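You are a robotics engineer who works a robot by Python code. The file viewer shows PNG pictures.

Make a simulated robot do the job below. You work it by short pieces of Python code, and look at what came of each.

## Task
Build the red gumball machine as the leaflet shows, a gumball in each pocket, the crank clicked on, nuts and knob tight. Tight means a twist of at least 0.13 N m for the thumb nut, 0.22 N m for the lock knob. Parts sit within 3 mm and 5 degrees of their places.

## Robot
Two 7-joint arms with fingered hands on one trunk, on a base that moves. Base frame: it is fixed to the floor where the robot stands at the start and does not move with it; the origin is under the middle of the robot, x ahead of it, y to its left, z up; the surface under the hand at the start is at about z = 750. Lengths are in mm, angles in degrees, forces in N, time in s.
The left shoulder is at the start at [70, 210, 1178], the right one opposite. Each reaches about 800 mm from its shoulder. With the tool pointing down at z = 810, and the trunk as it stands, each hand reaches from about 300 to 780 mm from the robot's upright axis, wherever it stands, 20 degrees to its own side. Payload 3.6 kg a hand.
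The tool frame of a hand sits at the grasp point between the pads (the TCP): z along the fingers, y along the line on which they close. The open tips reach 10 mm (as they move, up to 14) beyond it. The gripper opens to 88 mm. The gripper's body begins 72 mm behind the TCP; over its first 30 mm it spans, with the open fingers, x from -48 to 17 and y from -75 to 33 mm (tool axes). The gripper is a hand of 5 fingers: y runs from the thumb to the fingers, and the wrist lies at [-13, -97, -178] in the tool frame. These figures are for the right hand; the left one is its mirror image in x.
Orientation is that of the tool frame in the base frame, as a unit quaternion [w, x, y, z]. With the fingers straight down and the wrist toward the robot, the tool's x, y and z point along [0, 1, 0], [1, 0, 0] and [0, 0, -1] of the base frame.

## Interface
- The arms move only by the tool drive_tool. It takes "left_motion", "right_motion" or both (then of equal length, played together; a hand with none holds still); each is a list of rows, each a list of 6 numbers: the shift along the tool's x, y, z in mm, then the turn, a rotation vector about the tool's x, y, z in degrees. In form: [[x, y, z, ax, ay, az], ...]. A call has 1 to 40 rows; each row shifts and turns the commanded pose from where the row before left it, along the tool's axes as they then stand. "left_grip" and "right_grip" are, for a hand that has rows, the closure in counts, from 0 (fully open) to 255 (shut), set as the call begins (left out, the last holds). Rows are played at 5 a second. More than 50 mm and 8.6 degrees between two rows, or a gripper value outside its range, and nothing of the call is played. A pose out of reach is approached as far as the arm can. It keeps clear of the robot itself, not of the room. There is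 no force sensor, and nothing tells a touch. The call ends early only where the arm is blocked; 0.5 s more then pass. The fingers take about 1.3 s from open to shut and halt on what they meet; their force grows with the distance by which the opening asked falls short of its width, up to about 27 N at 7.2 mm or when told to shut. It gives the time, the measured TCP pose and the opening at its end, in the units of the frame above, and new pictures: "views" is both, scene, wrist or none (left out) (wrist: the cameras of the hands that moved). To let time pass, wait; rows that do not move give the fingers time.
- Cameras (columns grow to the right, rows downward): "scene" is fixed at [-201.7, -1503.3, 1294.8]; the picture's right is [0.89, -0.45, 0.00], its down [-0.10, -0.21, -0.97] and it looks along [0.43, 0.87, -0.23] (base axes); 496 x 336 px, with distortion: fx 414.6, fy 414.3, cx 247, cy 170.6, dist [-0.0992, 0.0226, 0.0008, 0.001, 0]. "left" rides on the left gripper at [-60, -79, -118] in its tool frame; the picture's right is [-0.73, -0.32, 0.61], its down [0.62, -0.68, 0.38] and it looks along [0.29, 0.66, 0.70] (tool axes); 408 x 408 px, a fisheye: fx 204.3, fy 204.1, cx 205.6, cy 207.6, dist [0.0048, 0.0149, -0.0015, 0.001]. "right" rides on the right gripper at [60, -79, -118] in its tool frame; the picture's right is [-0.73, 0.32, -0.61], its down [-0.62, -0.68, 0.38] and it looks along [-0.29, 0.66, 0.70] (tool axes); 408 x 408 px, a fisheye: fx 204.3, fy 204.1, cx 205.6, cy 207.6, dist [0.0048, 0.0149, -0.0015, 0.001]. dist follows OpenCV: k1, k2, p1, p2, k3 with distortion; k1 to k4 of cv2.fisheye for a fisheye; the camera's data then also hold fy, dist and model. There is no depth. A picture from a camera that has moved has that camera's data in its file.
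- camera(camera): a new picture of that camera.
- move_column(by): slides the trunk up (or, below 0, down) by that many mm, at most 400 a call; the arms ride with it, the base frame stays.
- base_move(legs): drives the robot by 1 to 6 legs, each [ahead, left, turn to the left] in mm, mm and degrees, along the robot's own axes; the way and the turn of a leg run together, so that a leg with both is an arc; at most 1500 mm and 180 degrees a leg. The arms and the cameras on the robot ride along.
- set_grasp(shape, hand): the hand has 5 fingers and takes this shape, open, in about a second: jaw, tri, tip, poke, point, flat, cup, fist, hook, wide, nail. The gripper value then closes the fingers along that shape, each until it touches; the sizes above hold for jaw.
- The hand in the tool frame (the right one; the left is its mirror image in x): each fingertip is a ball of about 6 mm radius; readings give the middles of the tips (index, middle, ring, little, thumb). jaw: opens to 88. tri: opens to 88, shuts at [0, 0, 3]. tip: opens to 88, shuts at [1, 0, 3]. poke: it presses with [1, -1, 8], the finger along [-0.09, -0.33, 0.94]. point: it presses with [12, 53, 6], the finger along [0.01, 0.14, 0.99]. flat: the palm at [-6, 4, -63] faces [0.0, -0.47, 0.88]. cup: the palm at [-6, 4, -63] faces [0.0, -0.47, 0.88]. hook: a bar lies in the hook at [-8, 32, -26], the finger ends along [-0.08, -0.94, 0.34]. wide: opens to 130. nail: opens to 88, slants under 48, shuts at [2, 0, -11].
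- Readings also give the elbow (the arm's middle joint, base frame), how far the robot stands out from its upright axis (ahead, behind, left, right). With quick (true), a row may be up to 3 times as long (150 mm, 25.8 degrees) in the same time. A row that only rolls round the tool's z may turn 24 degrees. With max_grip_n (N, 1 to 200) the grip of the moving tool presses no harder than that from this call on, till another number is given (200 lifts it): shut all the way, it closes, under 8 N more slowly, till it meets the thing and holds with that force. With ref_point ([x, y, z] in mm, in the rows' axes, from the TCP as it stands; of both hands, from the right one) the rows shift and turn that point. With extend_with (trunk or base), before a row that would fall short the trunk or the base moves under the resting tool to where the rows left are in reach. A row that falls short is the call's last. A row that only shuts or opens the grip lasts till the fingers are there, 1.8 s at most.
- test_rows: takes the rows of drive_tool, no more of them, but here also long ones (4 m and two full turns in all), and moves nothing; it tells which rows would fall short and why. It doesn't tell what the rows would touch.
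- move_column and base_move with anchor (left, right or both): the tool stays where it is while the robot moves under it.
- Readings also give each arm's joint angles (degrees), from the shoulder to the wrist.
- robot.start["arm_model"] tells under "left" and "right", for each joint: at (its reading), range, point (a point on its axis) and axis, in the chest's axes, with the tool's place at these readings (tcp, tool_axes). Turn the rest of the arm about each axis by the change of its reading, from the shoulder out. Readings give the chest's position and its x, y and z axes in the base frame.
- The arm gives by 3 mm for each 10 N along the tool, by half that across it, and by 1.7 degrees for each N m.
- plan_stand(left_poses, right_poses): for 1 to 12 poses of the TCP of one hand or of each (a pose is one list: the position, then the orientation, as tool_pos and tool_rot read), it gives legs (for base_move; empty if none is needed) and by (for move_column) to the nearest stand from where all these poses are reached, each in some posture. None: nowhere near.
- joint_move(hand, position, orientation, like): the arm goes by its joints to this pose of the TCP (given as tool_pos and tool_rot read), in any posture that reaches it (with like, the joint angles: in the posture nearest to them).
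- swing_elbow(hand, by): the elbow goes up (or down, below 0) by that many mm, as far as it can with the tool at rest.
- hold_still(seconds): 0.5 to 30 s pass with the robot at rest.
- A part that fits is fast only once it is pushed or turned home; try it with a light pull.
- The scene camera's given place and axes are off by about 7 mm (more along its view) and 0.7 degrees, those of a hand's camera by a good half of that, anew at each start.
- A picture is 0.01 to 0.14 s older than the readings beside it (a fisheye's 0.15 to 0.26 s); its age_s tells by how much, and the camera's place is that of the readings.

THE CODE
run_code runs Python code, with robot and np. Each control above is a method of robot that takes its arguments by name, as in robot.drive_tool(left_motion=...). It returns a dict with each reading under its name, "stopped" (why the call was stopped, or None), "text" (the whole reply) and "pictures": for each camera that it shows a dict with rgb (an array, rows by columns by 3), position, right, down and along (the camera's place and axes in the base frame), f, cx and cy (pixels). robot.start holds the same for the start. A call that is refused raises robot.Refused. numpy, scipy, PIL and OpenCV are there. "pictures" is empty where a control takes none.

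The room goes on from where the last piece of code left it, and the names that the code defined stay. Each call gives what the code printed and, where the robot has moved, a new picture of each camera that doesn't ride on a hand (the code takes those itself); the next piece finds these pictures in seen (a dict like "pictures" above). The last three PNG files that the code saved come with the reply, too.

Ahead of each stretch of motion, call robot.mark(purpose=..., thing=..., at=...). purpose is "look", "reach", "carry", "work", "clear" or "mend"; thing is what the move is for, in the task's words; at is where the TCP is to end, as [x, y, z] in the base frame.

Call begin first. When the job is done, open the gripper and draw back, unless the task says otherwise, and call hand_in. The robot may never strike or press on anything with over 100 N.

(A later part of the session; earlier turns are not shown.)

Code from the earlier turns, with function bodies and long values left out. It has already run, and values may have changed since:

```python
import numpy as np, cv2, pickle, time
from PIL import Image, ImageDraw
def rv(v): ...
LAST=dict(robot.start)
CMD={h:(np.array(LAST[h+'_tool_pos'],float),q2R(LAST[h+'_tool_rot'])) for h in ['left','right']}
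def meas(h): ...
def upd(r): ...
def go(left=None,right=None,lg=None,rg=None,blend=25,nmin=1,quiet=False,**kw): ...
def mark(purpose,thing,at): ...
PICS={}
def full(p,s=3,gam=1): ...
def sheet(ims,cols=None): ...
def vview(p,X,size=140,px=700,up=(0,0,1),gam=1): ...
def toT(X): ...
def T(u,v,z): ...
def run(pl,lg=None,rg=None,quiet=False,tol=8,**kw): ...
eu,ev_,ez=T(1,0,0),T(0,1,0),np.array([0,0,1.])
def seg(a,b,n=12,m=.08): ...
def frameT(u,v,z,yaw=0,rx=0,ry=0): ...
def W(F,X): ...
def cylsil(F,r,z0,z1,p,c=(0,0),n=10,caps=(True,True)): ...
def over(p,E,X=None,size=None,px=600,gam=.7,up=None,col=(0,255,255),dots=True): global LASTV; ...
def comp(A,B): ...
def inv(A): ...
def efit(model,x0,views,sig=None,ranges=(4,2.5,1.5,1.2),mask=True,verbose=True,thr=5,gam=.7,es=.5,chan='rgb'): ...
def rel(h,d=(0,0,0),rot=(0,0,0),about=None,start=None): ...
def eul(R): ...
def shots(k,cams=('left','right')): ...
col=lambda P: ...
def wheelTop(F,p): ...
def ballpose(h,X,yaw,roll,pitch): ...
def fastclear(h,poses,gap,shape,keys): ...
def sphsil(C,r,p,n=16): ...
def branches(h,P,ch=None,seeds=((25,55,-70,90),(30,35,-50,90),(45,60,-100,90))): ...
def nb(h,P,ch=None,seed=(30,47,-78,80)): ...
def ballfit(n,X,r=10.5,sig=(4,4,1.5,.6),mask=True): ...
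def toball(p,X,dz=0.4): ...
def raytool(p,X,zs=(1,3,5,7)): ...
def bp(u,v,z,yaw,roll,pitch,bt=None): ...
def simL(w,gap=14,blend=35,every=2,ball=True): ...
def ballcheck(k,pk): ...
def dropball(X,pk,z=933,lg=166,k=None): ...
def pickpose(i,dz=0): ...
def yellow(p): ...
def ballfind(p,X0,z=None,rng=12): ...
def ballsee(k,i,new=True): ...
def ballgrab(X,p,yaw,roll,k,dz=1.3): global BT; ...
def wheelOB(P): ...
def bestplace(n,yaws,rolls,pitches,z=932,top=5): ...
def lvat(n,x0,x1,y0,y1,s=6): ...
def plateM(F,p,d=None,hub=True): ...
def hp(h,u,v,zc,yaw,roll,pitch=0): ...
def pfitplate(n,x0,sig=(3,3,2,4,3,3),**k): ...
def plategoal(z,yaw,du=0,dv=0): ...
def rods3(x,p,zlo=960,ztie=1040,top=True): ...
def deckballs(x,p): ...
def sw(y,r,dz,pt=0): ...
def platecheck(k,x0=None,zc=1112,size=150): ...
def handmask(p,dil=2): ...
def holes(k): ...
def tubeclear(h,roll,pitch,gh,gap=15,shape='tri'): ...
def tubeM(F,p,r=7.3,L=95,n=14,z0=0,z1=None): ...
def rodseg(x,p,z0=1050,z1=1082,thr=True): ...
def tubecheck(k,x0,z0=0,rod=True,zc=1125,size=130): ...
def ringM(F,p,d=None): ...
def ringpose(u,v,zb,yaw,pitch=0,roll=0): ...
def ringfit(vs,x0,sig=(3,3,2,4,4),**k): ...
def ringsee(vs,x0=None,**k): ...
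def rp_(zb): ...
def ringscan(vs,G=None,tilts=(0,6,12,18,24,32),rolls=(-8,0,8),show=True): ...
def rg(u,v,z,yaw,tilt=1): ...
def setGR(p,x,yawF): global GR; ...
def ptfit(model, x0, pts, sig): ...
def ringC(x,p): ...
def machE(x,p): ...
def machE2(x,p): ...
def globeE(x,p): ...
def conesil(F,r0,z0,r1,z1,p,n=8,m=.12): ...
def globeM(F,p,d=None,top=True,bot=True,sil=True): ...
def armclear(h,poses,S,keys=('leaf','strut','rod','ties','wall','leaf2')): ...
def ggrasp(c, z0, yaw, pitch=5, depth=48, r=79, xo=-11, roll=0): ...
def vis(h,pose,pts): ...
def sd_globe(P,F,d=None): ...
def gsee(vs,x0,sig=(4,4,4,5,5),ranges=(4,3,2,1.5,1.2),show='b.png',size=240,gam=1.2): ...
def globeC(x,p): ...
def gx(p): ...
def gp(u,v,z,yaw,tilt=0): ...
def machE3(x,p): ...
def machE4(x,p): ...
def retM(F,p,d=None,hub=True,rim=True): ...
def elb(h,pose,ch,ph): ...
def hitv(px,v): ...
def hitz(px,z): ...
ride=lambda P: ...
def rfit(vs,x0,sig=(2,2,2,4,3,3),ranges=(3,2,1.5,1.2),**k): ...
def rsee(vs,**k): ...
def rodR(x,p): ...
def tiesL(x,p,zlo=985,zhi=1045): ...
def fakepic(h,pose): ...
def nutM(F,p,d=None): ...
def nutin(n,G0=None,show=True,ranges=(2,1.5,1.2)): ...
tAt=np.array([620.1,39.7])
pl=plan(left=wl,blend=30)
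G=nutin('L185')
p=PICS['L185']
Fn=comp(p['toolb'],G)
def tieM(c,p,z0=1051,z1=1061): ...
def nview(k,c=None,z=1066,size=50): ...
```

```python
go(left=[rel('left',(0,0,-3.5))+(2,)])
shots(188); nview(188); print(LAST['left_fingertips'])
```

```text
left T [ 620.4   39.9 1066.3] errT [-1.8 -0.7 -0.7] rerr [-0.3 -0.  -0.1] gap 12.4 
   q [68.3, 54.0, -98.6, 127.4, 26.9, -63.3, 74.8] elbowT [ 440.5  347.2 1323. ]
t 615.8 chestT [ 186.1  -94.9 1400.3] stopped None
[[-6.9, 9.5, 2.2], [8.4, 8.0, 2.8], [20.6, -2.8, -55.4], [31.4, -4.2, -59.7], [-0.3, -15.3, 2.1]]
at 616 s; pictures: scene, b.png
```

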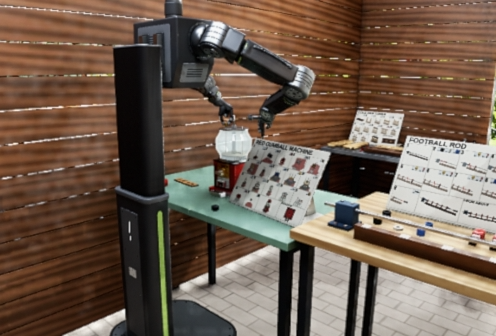

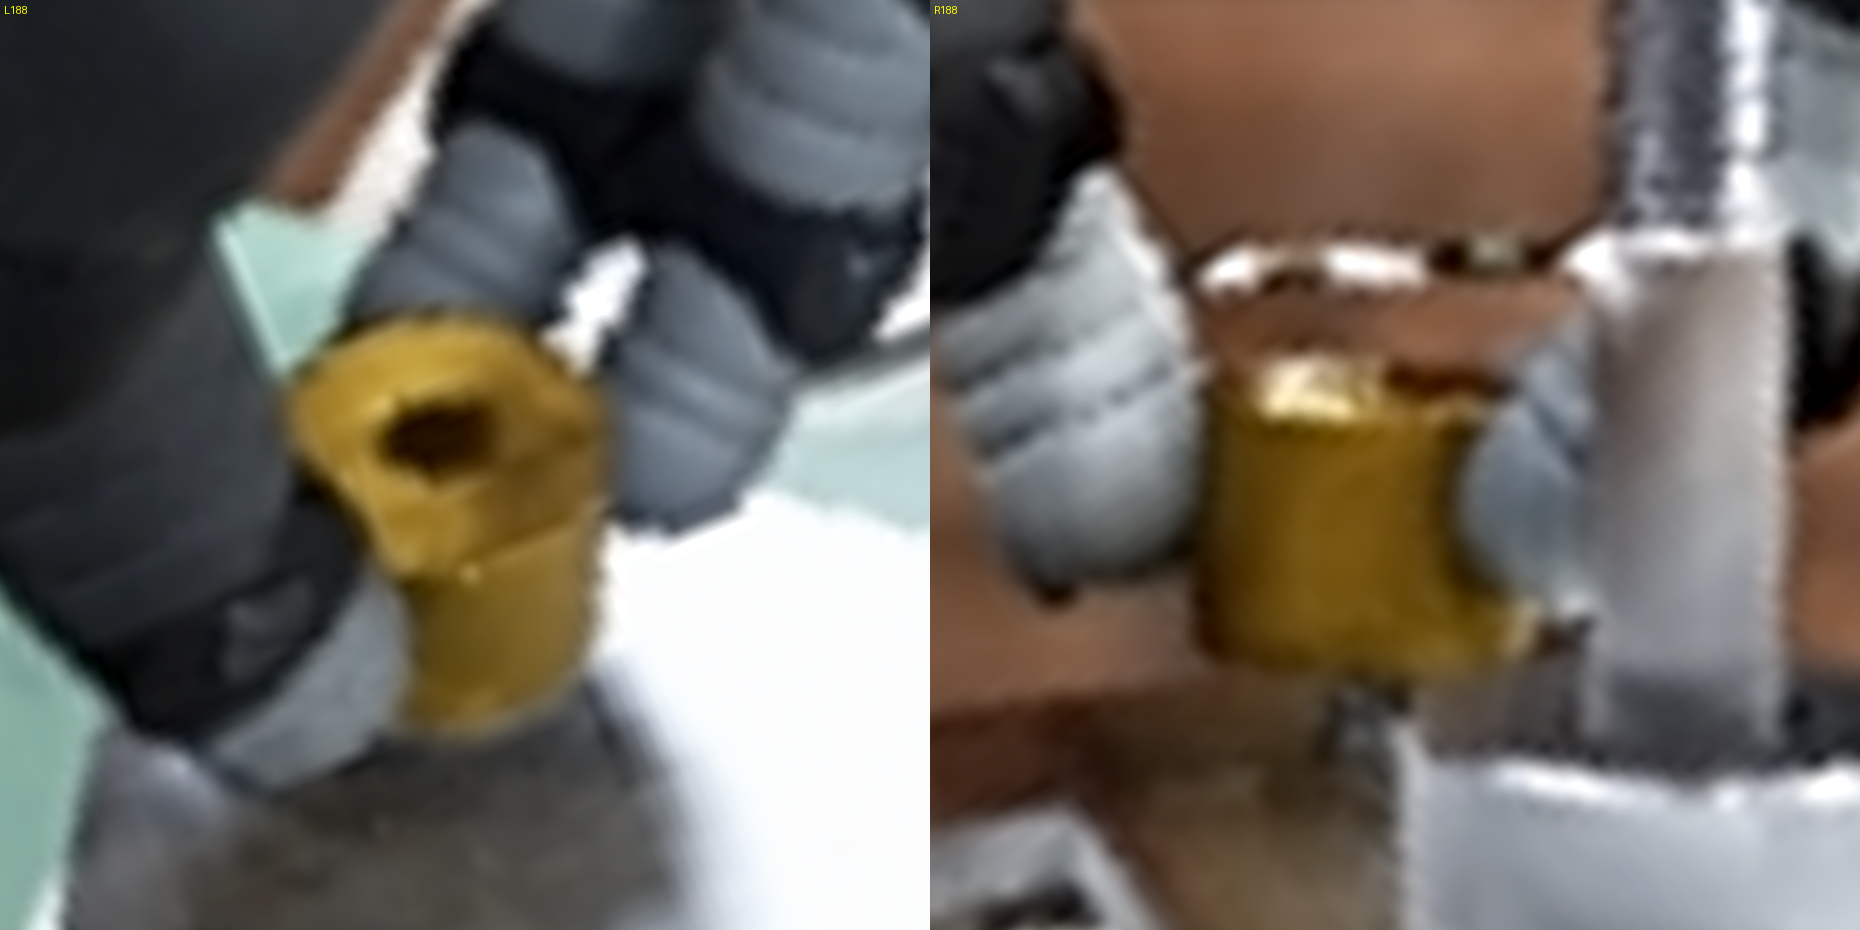

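```python
def fixcam(n,ref):
    q=dict(PICS[ref]); q['rgb']=PICS[n]['rgb']; q['name']=n; return q
def nuth(n,ref,c,z=1062,half=4,pr=True):
    q=fixcam(n,ref); a=vview(q,T(*c,z),50,500,ez,1).astype(float)
    yl=(a[...,1]-a[...,2])/(a.sum(2)/3+25)
    cols=yl[150:330].mean(0); 
    prof=yl[:,250-half*10-10:250+half*10-10].mean(1); hi=np.percentile(prof,92); i0=int(np.argmax(np.convolve(prof,np.ones(60),'same')))
    lo=np.median(prof[min(i0+100,470):min(i0+130,500)]); th=(hi+lo)/2; i=i0
    while i<499 and prof[i]>th: i+=1
    ib=i-1+(prof[i-1]-th)/(prof[i-1]-prof[i])
    return z+(250-ib)*.1
print([round(nuth('R%d'%k,'R186',tAt),2) for k in (186,187,188)])
go(left=[rel('left',(0,0,-3.5))+(2,)])
shots(189); nview(189,z=1062); print(LAST['left_fingertips'],nuth('R189','R186',tAt))
```

```text
[np.float64(1064.36), np.float64(1057.63), np.float64(1054.54)]
left T [ 620.8   40.3 1064.2] errT [-1.5 -0.3  0.7] rerr [-0.3 -0.  -0.1] gap 12.6 
   q [67.9, 53.9, -98.7, 127.1, 26.4, -63.0, 74.9] elbowT [ 440.8  345.6 1317.7]
t 616.9 chestT [ 186.2  -94.9 1400.3] stopped None
[[-7.9, 7.9, 2.8], [8.4, 8.0, 2.8], [20.6, -2.8, -55.4], [31.4, -4.2, -59.7], [-0.6, -15.5, 1.6]] 1052.3231955600888
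at 617 s; pictures: scene, b.png
```

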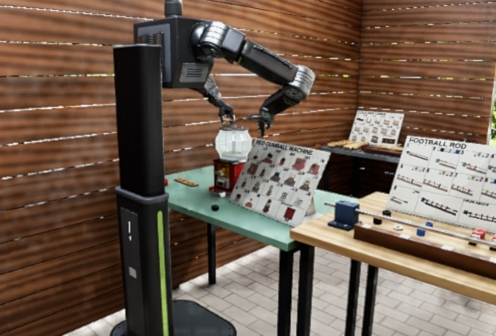

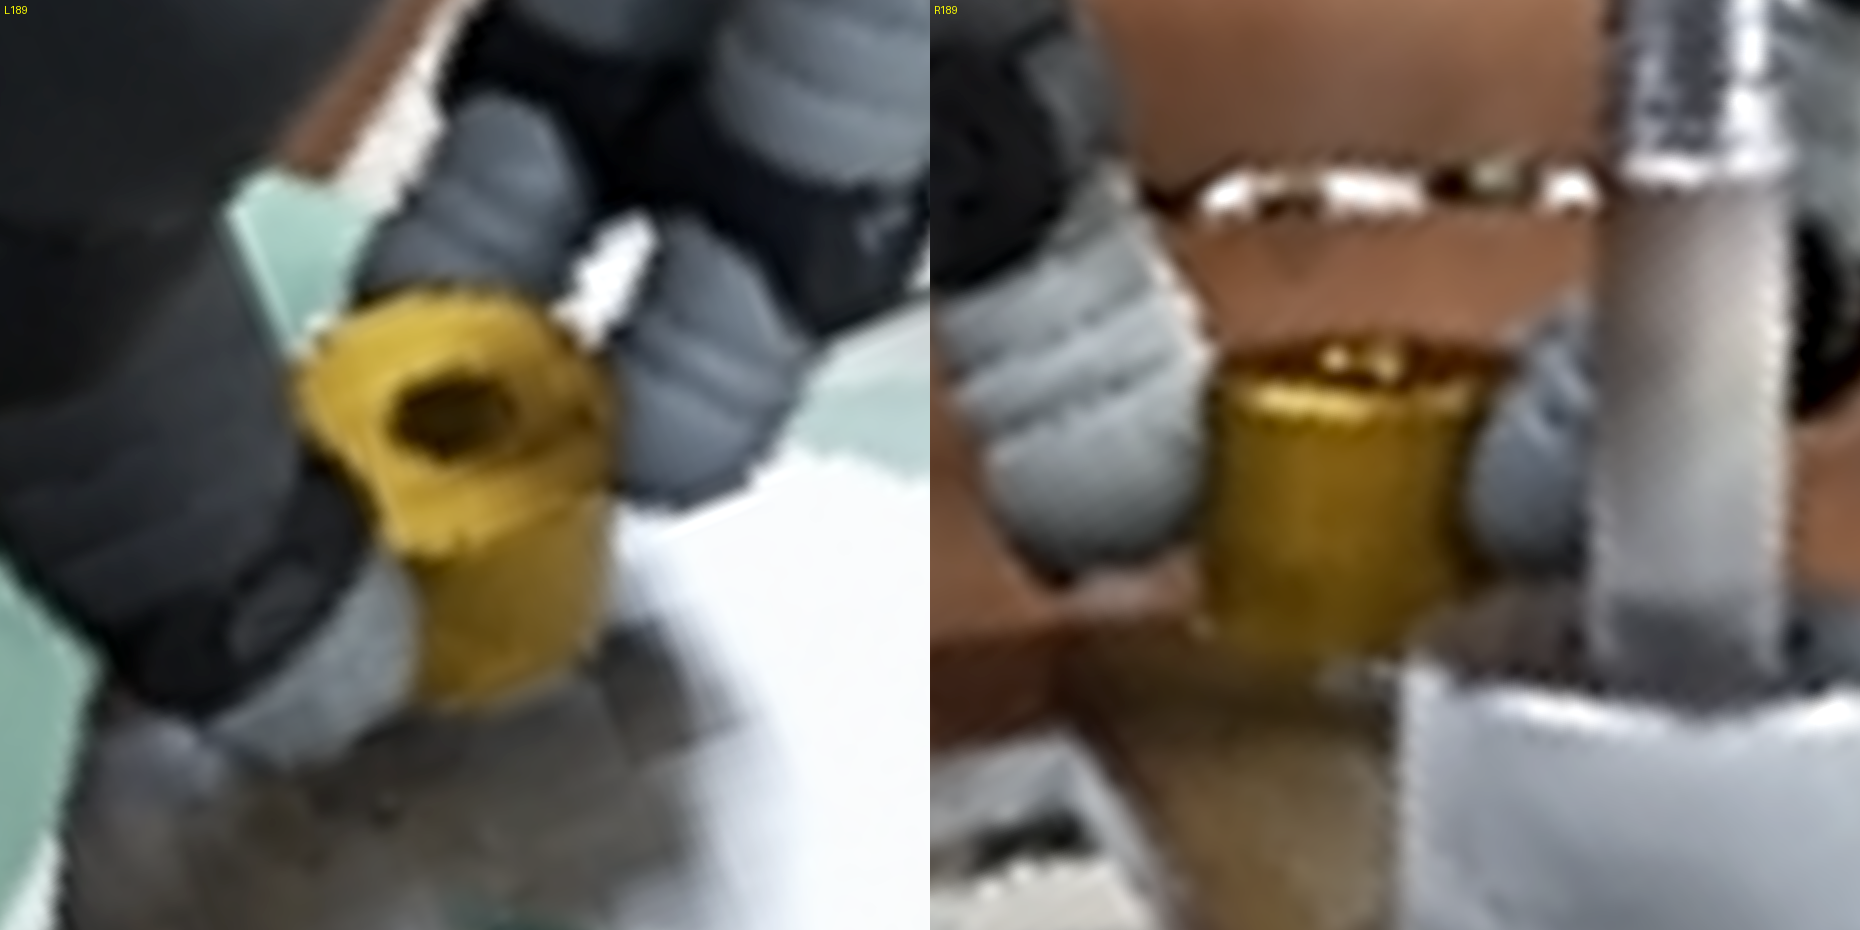

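```python
ims=[]
for a_,b_ in (('L189','R189'),('L95','R95')):
    a,b=PICS[a_],PICS[b_]; Ft=a['toolb']
    E=[W(Ft,seg((7,y,3),(7,y,-60),14,0)) for y in (0,30,40,50)]+[W(Ft,np.array(a['tips']))]
    ims.append(over(b_,E,X=W(Ft,[0,10,-30.]),size=120,px=900,gam=.5,up=-Ft[1][:,2]))
sheet(ims,2).save('a.png')
```

```text
at 617 s; pictures: a.png
```

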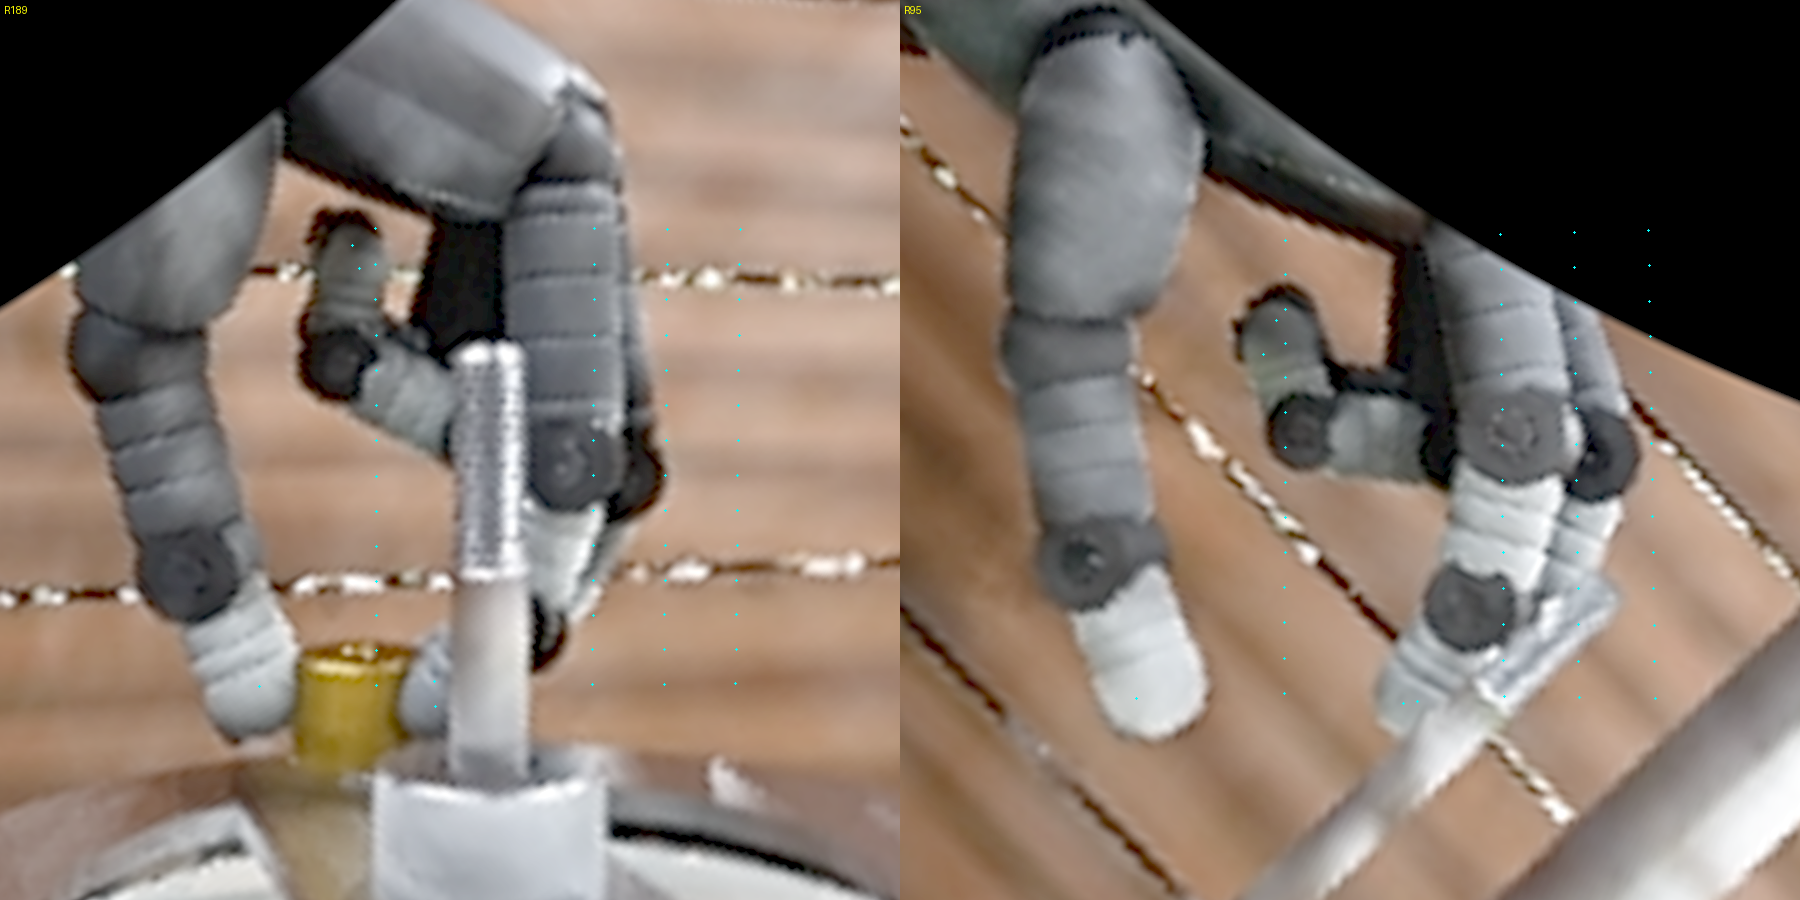

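```python
def twist(h,deg,c=(0,-2.3,0),step=12,grip_=None,pre=(),post=(),**kw):
    # deg>0: clockwise seen from above, about the tool-frame point c
    n=int(np.ceil(abs(deg)/step)); rows=[list(r) for r in pre]+[[0,0,0,0,0,deg/n]]*n+[list(r) for r in post]
    a={h+'_motion':rows,'ref_point':list(map(float,c))}
    if grip_ is not None: a[h+'_grip']=int(grip_)
    r=upd(robot.drive_tool(**a,**kw))
    p,R=CMD[h]; c=np.array(c,float); X=p+R@c
    for w in rows: X=X+R@np.array(w[:3],float); R=R@rv(w[3:])
    CMD[h]=(X-R@c,R); m=meas(h)
    print('%s yaw %.1f cmd %.1f axis %s err %s gap %.1f t %.1f'%(h,eul(m[1])[0],eul(R)[0],toT(m[0]+m[1]@c).round(1),toT(m[0]-CMD[h][0]).round(1),LAST[h+'_finger_gap'],LAST['t']),np.round(LAST[h+'_joint angles']),r['stopped'] or '')
    if not r['text'].startswith('t:'): print(r['text'][:300])
    return r
mark('work','thumb nut',CMD['left'][0])
twist('left',47,pre=[[0,0,.8,0,0,0]])
shots(190); nview(190,z=1062); print(LAST['left_fingertips'],nuth('R190','R186',tAt))
```

```text
left yaw -62.0 cmd -62.0 axis [ 618.8   40.4 1064. ] err [-1.2 -0.7  1.3] gap 12.0 t 619.0 [  87.   55. -118.  116.   69.  -27.    7.] 
[[-7.9, 7.9, 2.8], [7.5, 8.5, 2.5], [20.6, -2.8, -55.4], [31.4, -4.2, -59.7], [0.0, -14.0, 2.3]] 1081.3697190266284
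at 620 s; pictures: scene, b.png
```

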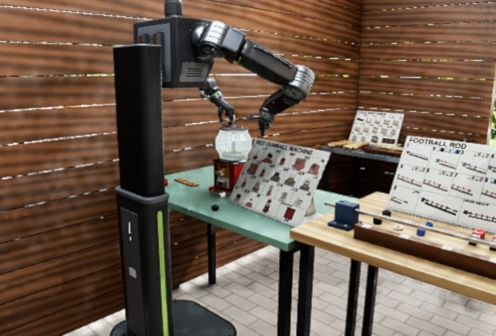

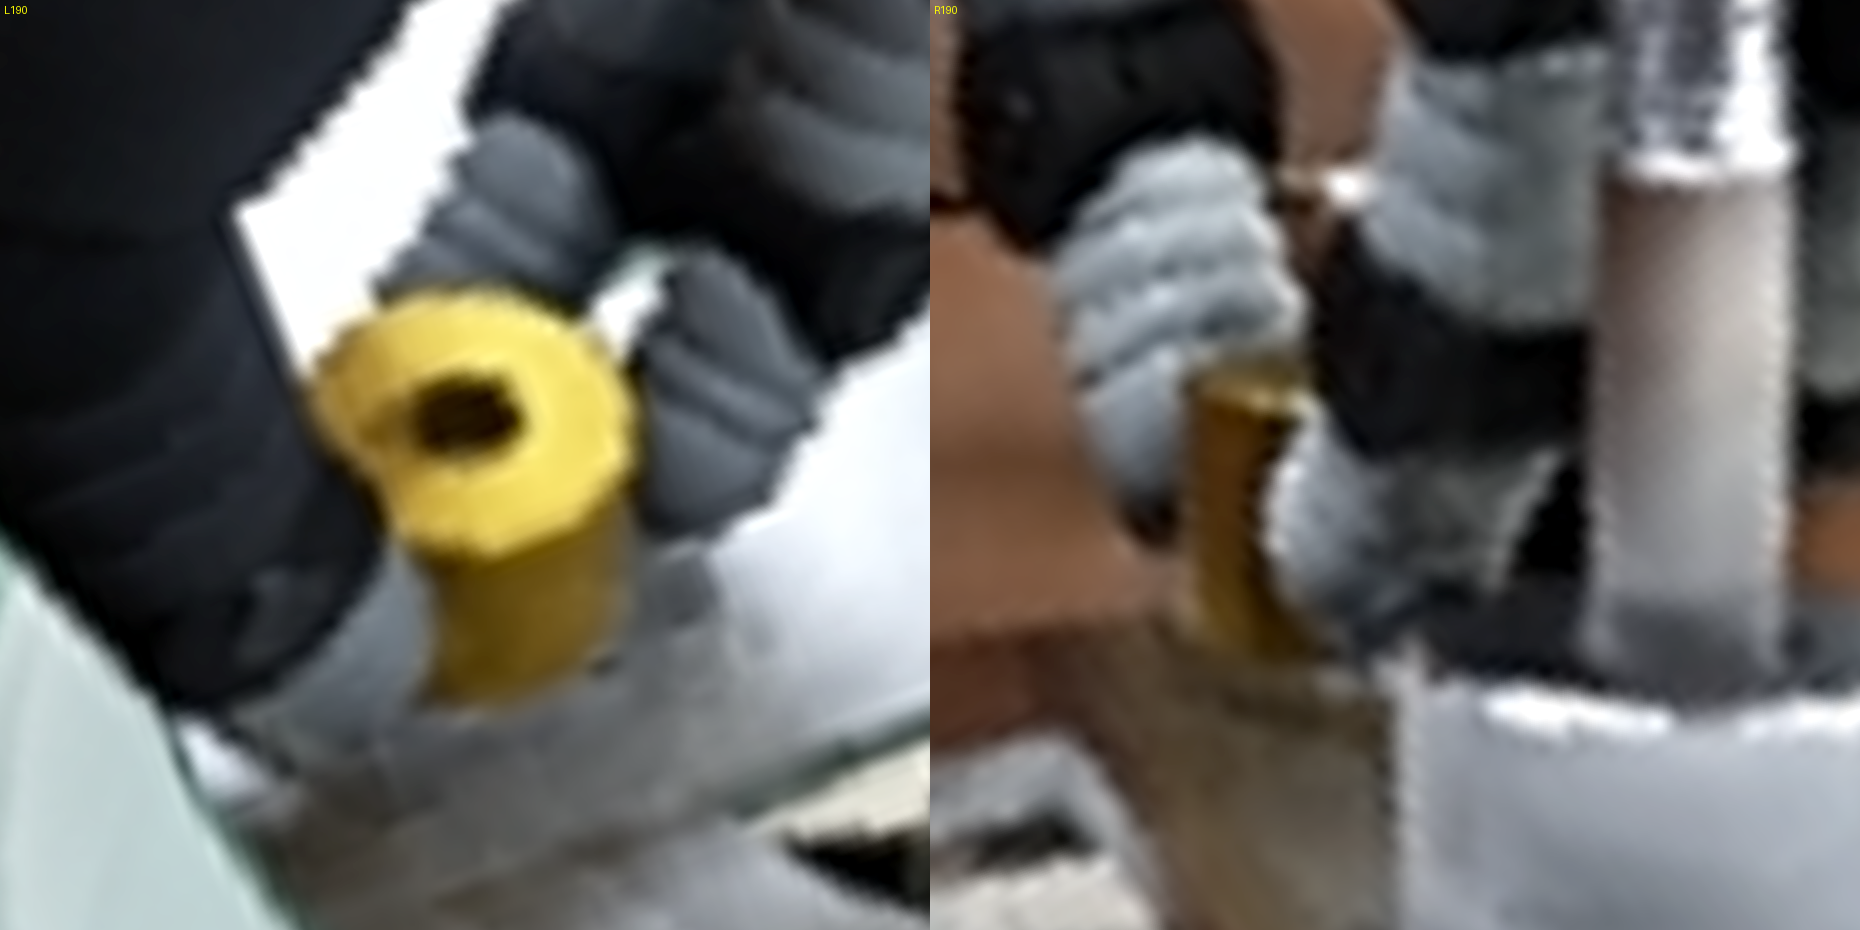

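```python
Z6=[[0,0,0,0,0,0]]
print(robot.test_rows(left_motion=[[0,0,0,0,0,-17.4]]*5,ref_point=[0,-2.3,0])['text'][:60])
twist('left',-87,step=18,grip_=168,pre=Z6)
shots(191); nview(191,z=1062); print(LAST['left_fingertips'],nuth('R191','R186',tAt))
```

```text
every row is in reach
left fingertips at the last pose, as n
left yaw 24.7 cmd 25.0 axis [ 618.9   40.5 1062.5] err [-1.1 -0.6 -0.2] gap 31.2 t 622.5 [  95.   31. -130.  124.   40.  -81.  134.] 
[[-7.5, 19.6, 3.0], [8.4, 19.8, 3.2], [20.5, -5.9, -46.7], [30.9, -6.8, -51.9], [0.1, -22.6, 2.4]] 1052.6016067960952
at 623 s; pictures: scene, b.png
```

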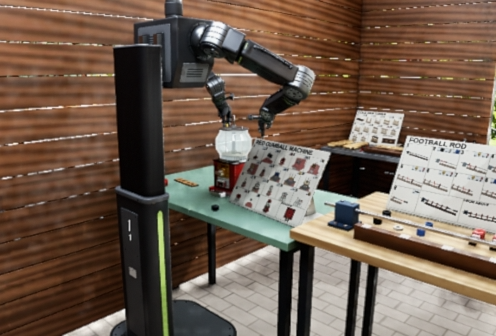

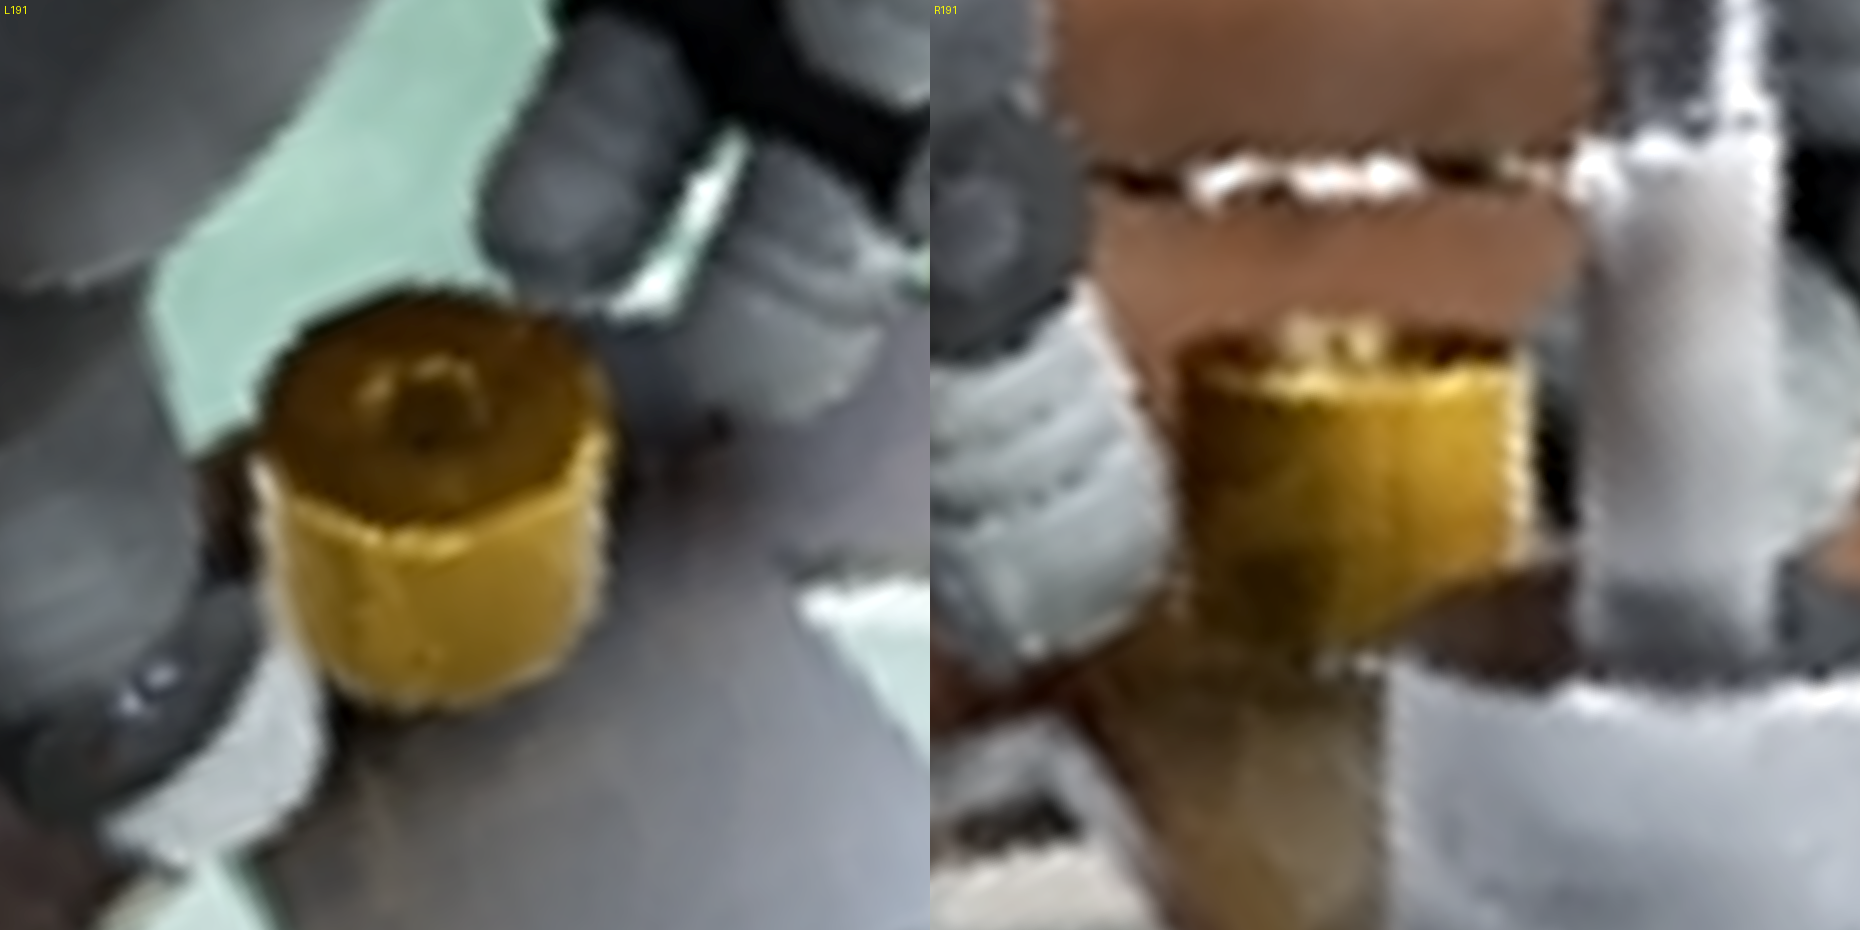

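```python
def nutfree(n,c,z0,sigz=.6):
    p=PICS[n]
    if 'mask' not in p: p['mask']=handmask(p)
    x=efit(lambda x,p:nutM(frameT(*x),p),[c[0],c[1],z0],[n],sig=(2,2,sigz),ranges=(3,2,1.5,1.2),verbose=False); g=comp(inv(p['toolb']),frameT(*x))[0]
    print('nut',x.round(1),'in tool',g.round(1)); return x,g
xn,g=nutfree('L191',[618.5,41],1052)
import cv2
def rect(n,X,size=70,px=700): return vview(PICS[n],X,size,px,ez,.8)
def regshift(a,b,box,m=45):
    x0,y0,x1,y1=box; r=cv2.matchTemplate(b[y0-m:y1+m,x0-m:x1+m].astype(np.float32),a[y0:y1,x0:x1].astype(np.float32),cv2.TM_CCOEFF_NORMED); _,s,_,l=cv2.minMaxLoc(r); return l[0]-m,l[1]-m,round(s,2)
XA=T(*tAt,1058)
ims=[Image.fromarray(rect(n,XA)) for n in ('R189','R191')]
sheet([over('L191',nutM(frameT(*xn),PICS['L191']),px=500,size=45,gam=.8)]+ims,3).save('b.png')
```

```text
nut [ 618.4   40.8 1052.1] in tool [ 1.  -1.4 10.8]
at 623 s; pictures: none, as the robot has not moved
```

```python
CN=(0.5,-1.8,0); K=[192]
def stroke(h,deg,c,fn,press=.8,sink=0,step=15,back=True,opn=168,bstep=22,pic=False):
    twist(h,deg,c,step,255,pre=Z6+([[0,0,press,0,0,0]] if press else []),max_grip_n=fn)
    print('   tips',np.array(LAST[h+'_fingertips'])[[0,1,4]].tolist())
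    if pic: shots('%dc'%K[0])
    if back:
        twist(h,-deg,c,bstep,opn,pre=[[0,0,0,0,0,0]]+([[0,0,sink-press,0,0,0]] if press!=sink else []))
        shots(K[0]); K[0]+=1
for i in range(2): stroke('left',87,CN,12)
sheet([Image.fromarray(rect(n,XA,60,620)) for n in ('R191','R192','R193')],3).save('b.png')
```

```text
left yaw -62.1 cmd -62.0 axis [ 619.2   40.3 1062.6] err [-1.1 -1.5  0.7] gap 10.8 t 625.9 [ 103.   47. -139.  116.   61.  -14.   23.] 
   tips [[-6.4, 9.0, 3.5], [8.1, 7.8, 2.8], [-1.6, -13.7, 1.5]]
left yaw 24.9 cmd 25.0 axis [ 619.1   39.7 1063.5] err [-1.1 -2.1  0.8] gap 31.5 t 628.6 [  95.   31. -130.  124.   39.  -81.  134.] 
left yaw -62.0 cmd -62.0 axis [ 617.8   40.1 1063. ] err [-2.4 -1.7  1.1] gap 11.7 t 632.4 [ 102.   47. -139.  116.   59.  -14.   25.] 
   tips [[-8.1, 8.2, 3.6], [7.8, 7.9, 3.2], [-0.7, -13.8, 1.9]]
left yaw 25.1 cmd 25.0 axis [ 619.2   40.5 1062.8] err [-1.1 -1.3  0.1] gap 31.0 t 635.2 [  94.   31. -130.  124.   39.  -81.  134.]
at 636 s; pictures: scene, b.png
```

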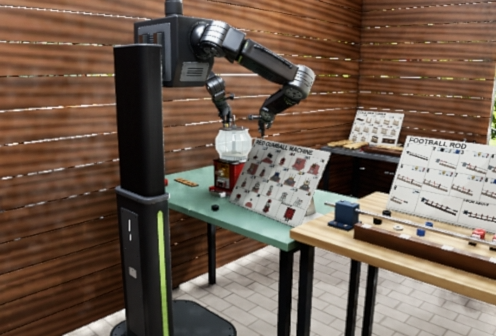

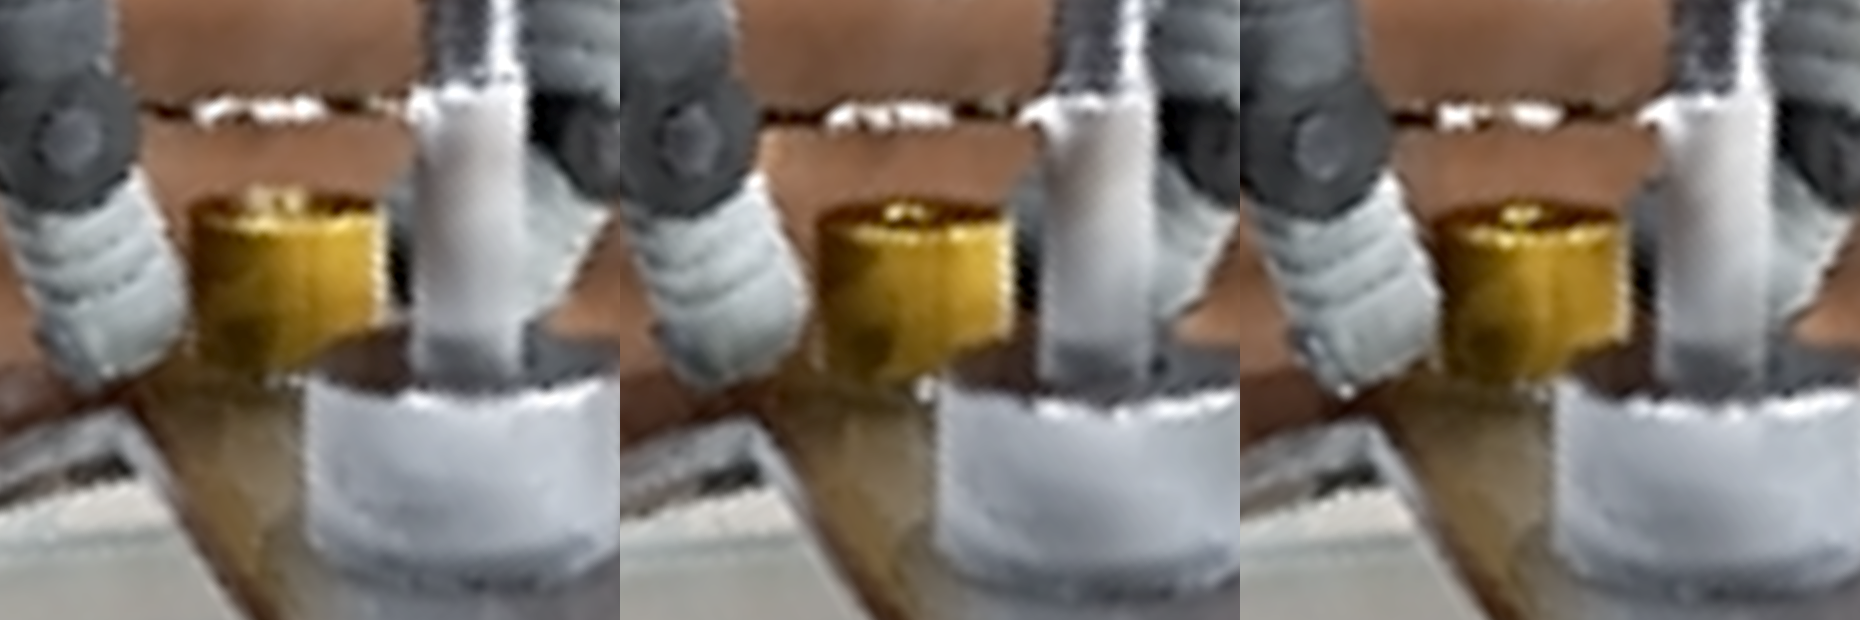

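```python
twist('left',0.001,CN,15,255,pre=Z6+[[0,0,-1.3,0,0,0]]*2,max_grip_n=12)
shots('194p')
sheet([Image.fromarray(rect(n,XA,60,620)) for n in ('R193','R194p')],3).save('b.png'); print(LAST['left_fingertips'])
```

```text
left yaw 25.1 cmd 25.0 axis [ 619.    40.4 1063.6] err [-1.3 -1.4 -1.7] gap 9.8 t 638.2 [  98.   29. -133.  124.   41.  -79.  136.] 
[[-7.1, 7.7, 3.1], [7.1, 8.1, 3.3], [20.7, -4.7, -54.9], [30.7, -5.2, -58.8], [-0.9, -15.5, 2.5]]
at 639 s; pictures: scene, b.png
```

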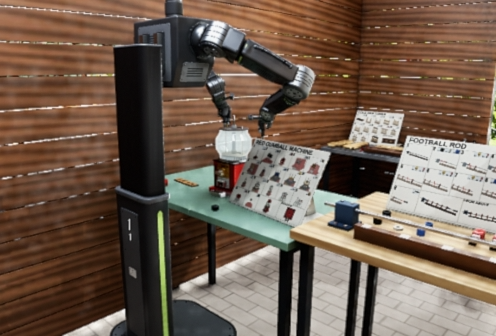

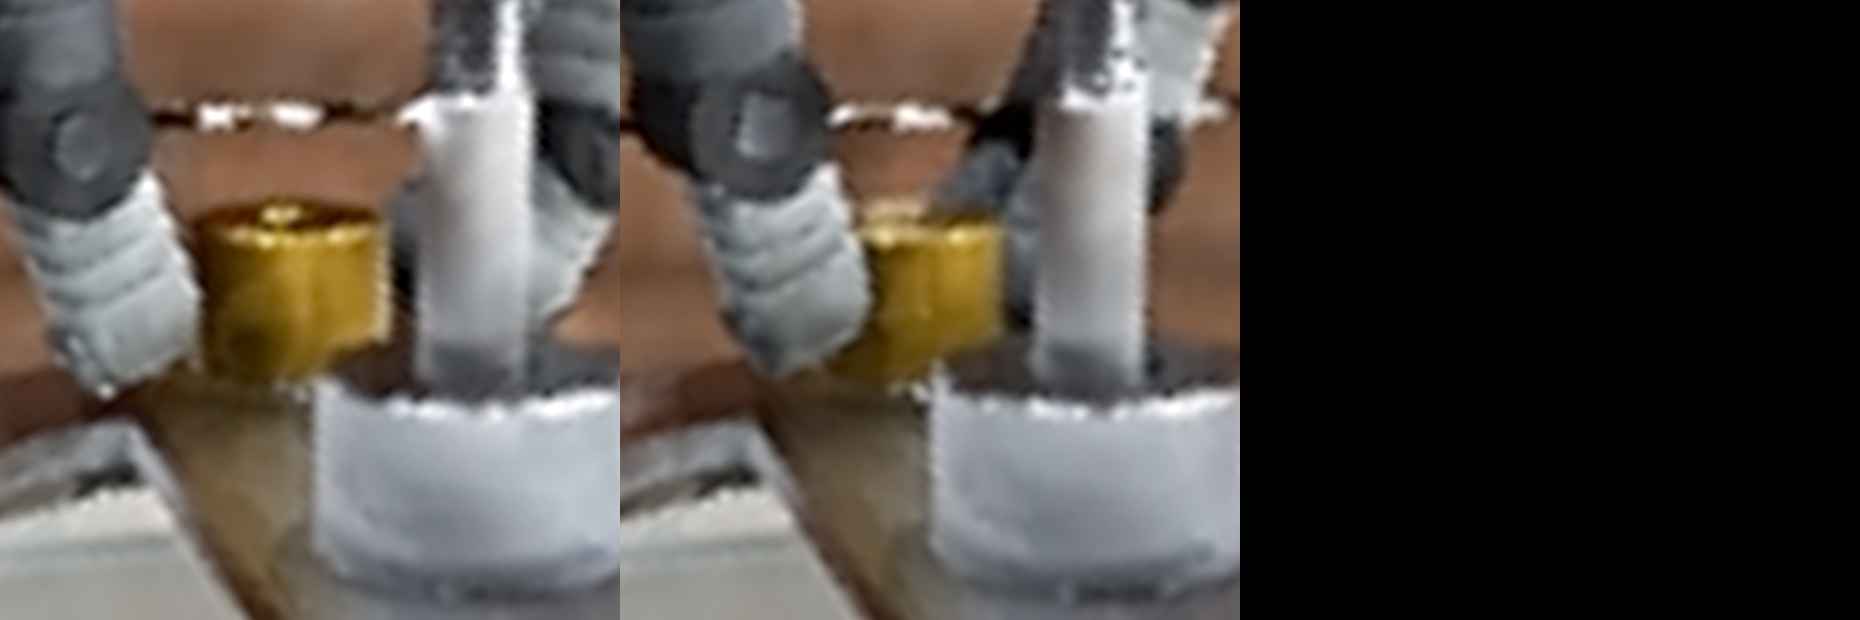

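```python
twist('left',87,CN,17.5,pre=[[0,0,2.8,0,0,0]]); twist('left',-87,CN,22,168,pre=Z6); shots(194); K[0]=195
for i in range(3): stroke('left',87,CN,12,press=0,sink=.15,step=17.5)
def gauge(n,ref,X,nb_,hb_):
    a,b=rect(ref,X,60,1200),rect(n,X,60,1200); s1=regshift(a,b,nb_,60); s2=regshift(a,b,hb_,60); return round((s1[1]-s2[1])*.05,2),s1,s2
NB=(420,330,720,560); HB=(620,700,1100,1130)
for k in range(191,K[0]): print(k,gauge('R%d'%k,'R193',XA,NB,HB))
sheet([Image.fromarray(rect('R%d'%k,XA,50,460)) for k in range(194,198)],4).save('b.png')
```

```text
left yaw -61.7 cmd -62.0 axis [ 618.6   40.6 1062.7] err [-1.6 -1.2  0.2] gap 10.9 t 640.4 [ 103.   47. -140.  116.   60.  -14.   24.] 
left yaw 24.9 cmd 25.0 axis [ 619.1   40.6 1063.6] err [-1.2 -1.3  1.1] gap 29.9 t 643.0 [  95.   31. -130.  124.   39.  -81.  134.] 
left yaw -61.9 cmd -62.0 axis [ 618.4   40.  1062.6] err [-1.8 -1.8  0.1] gap 12.5 t 646.3 [ 100.   49. -136.  116.   64.  -16.   19.] 
   tips [[-6.9, 9.1, 2.9], [9.4, 8.7, 2.7], [0.0, -14.2, 1.9]]
left yaw 25.2 cmd 25.0 axis [ 618.3   40.1 1063.7] err [-2.  -1.7  1.4] gap 30.6 t 649.2 [  94.   31. -130.  124.   39.  -81.  134.] 
left yaw -62.1 cmd -62.0 axis [ 618.8   39.8 1062.5] err [-1.5 -2.   0.2] gap 10.0 t 652.2 [ 101.   48. -137.  116.   64.  -16.   19.] 
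   tips [[-9.0, 6.6, 4.4], [7.6, 8.8, 2.4], [1.9, -14.3, 2.2]]
left yaw 25.0 cmd 25.0 axis [ 618.7   39.7 1061.5] err [-1.5 -2.1 -0.7] gap 31.1 t 655.0 [  95.   31. -130.  124.   39.  -81.  134.] 
left yaw -61.7 cmd -62.0 axis [ 618.4   41.  1063.3] err [-1.9 -0.8  1.1] gap 10.4 t 657.9 [ 100.   49. -136.  116.   64.  -16.   19.] 
   tips [[-6.6, 8.2, 2.9], [5.8, 10.5, 2.6], [-0.8, -13.5, 2.4]]
left yaw 25.1 cmd 25.0 axis [ 618.1   42.4 1061.9] err [-2.2  0.6 -0.1] gap 31.7 t 660.9 [  94.   31. -130.  124.   39.  -81.  134.] 
191 (-0.6, (3, -25, 0.76), (-14, -13, 0.96))
192 (-0.25, (3, -4, 0.89), (7, 1, 0.97))
193 (0.0, (0, 0, 1.0), (0, 0, 1.0))
194 (0.2, (-2, 4, 0.86), (12, 0, 0.96))
195 (0.35, (-5, 2, 0.87), (-4, -5, 0.95))
196 (0.6, (7, 10, 0.91), (7, -2, 0.99))
197 (0.8, (-26, 15, 0.88), (-27, -1, 0.96))
at 661 s; pictures: scene, b.png
```

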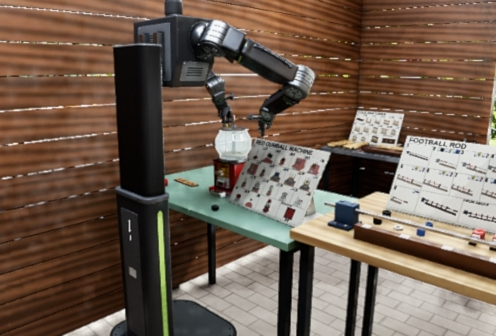

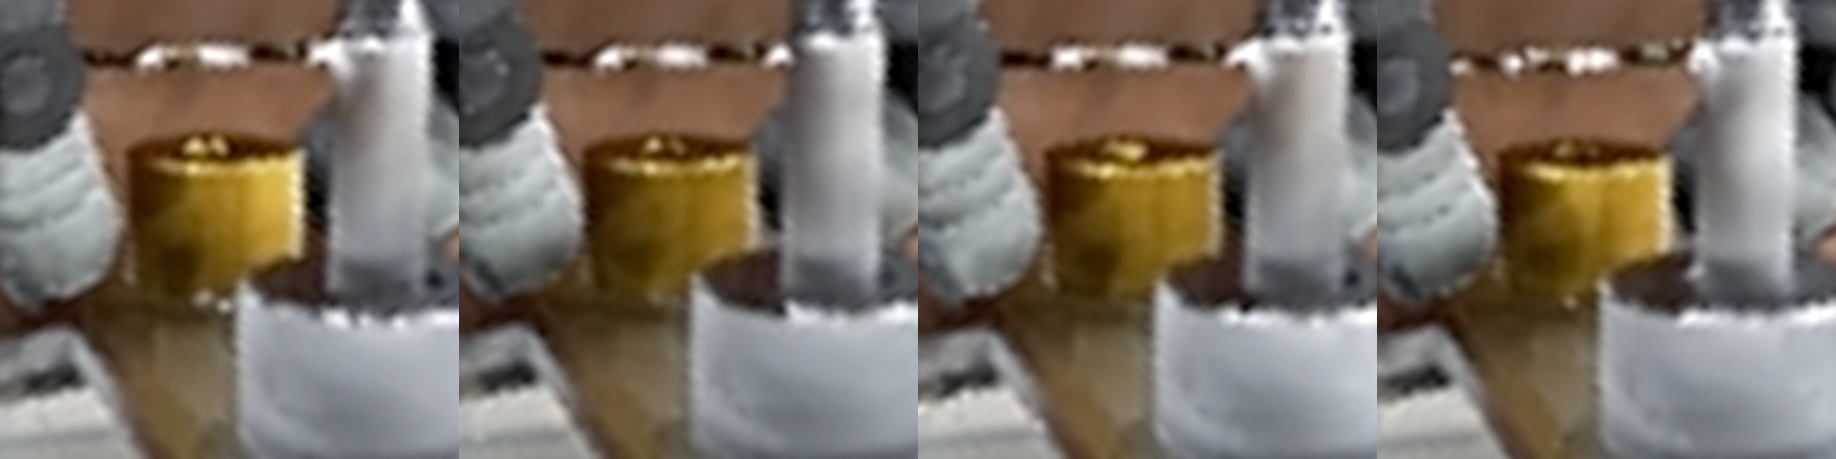

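```python
H=[0.6,0.8]
for i in range(5):
    stroke('left',87,CN,12,press=0,sink=.2,step=17.5)
    g_=gauge('R%d'%(K[0]-1),'R193',XA,NB,HB); H.append(g_[0]); print('GAUGE',g_)
    if H[-1]-H[-3]<.2: break
sheet([Image.fromarray(rect('R%d'%k,XA,50,460)) for k in range(K[0]-4,K[0])],4).save('b.png')
```

```text
left yaw -62.1 cmd -62.0 axis [ 617.9   40.6 1063.4] err [-2.4 -1.3  1.4] gap 9.7 t 664.2 [ 101.   48. -137.  116.   64.  -16.   19.] 
   tips [[-7.6, 8.8, 3.0], [8.2, 9.1, 3.3], [-0.7, -13.6, 1.5]]
left yaw 24.9 cmd 25.0 axis [ 619.2   39.8 1063.2] err [-1.1 -2.   1.4] gap 29.1 t 667.1 [  94.   31. -130.  124.   39.  -81.  134.] 
GAUGE (0.8, (10, 25, 0.86), (-2, 9, 0.98))
left yaw -62.0 cmd -62.0 axis [ 620.4   40.7 1061. ] err [ 0.1 -1.1 -0.8] gap 8.7 t 670.1 [ 100.   49. -136.  116.   64.  -16.   19.] 
   tips [[-8.1, 8.4, 2.6], [6.6, 7.7, 4.1], [-1.1, -14.5, 2.1]]
left yaw 25.0 cmd 25.0 axis [ 618.7   39.7 1062.6] err [-1.5 -2.1  1. ] gap 29.1 t 673.1 [  95.   31. -130.  124.   39.  -81.  134.] 
GAUGE (1.1, (-3, 25, 0.81), (-2, 3, 0.98))
left yaw -62.0 cmd -62.0 axis [ 618.9   39.9 1062.1] err [-1.3 -1.9  0.5] gap 9.3 t 676.5 [ 101.   48. -137.  116.   64.  -16.   19.] 
   tips [[-8.8, 8.9, 3.6], [8.4, 9.8, 2.6], [-0.1, -12.8, 2.0]]
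left yaw 25.1 cmd 25.0 axis [ 618.3   39.6 1060.9] err [-1.9 -2.3 -0.5] gap 29.6 t 679.5 [  94.   31. -129.  124.   38.  -81.  134.] 
GAUGE (1.05, (-2, 33, 0.91), (3, 12, 0.98))
left yaw -61.9 cmd -62.0 axis [ 617.7   40.7 1061.1] err [-2.5 -1.1 -0.3] gap 11.7 t 682.5 [ 100.   49. -136.  116.   64.  -16.   18.] 
   tips [[-6.3, 8.0, 3.4], [8.1, 9.7, 3.6], [-1.5, -14.1, 2.2]]
left yaw 25.1 cmd 25.0 axis [ 619.2   39.9 1063.2] err [-1.1 -1.9  2. ] gap 31.6 t 685.3 [  94.   31. -129.  124.   39.  -81.  134.] 
GAUGE (1.4, (4, 37, 0.88), (9, 9, 0.99))
left yaw -62.1 cmd -62.0 axis [ 618.4   39.7 1061.5] err [-1.8 -2.1  0.3] gap 11.1 t 688.4 [ 100.   48. -137.  116.   64.  -16.   19.] 
   tips [[-6.7, 8.0, 2.7], [8.0, 8.2, 3.2], [-1.9, -15.2, 1.1]]
left yaw 25.1 cmd 25.0 axis [ 619.9   41.1 1061.5] err [-0.4 -0.7  0.5] gap 30.9 t 691.3 [  94.   31. -130.  124.   39.  -81.  134.] 
GAUGE (1.6, (-5, 29, 0.83), (-5, -3, 0.97))
at 692 s; pictures: scene, b.png
```

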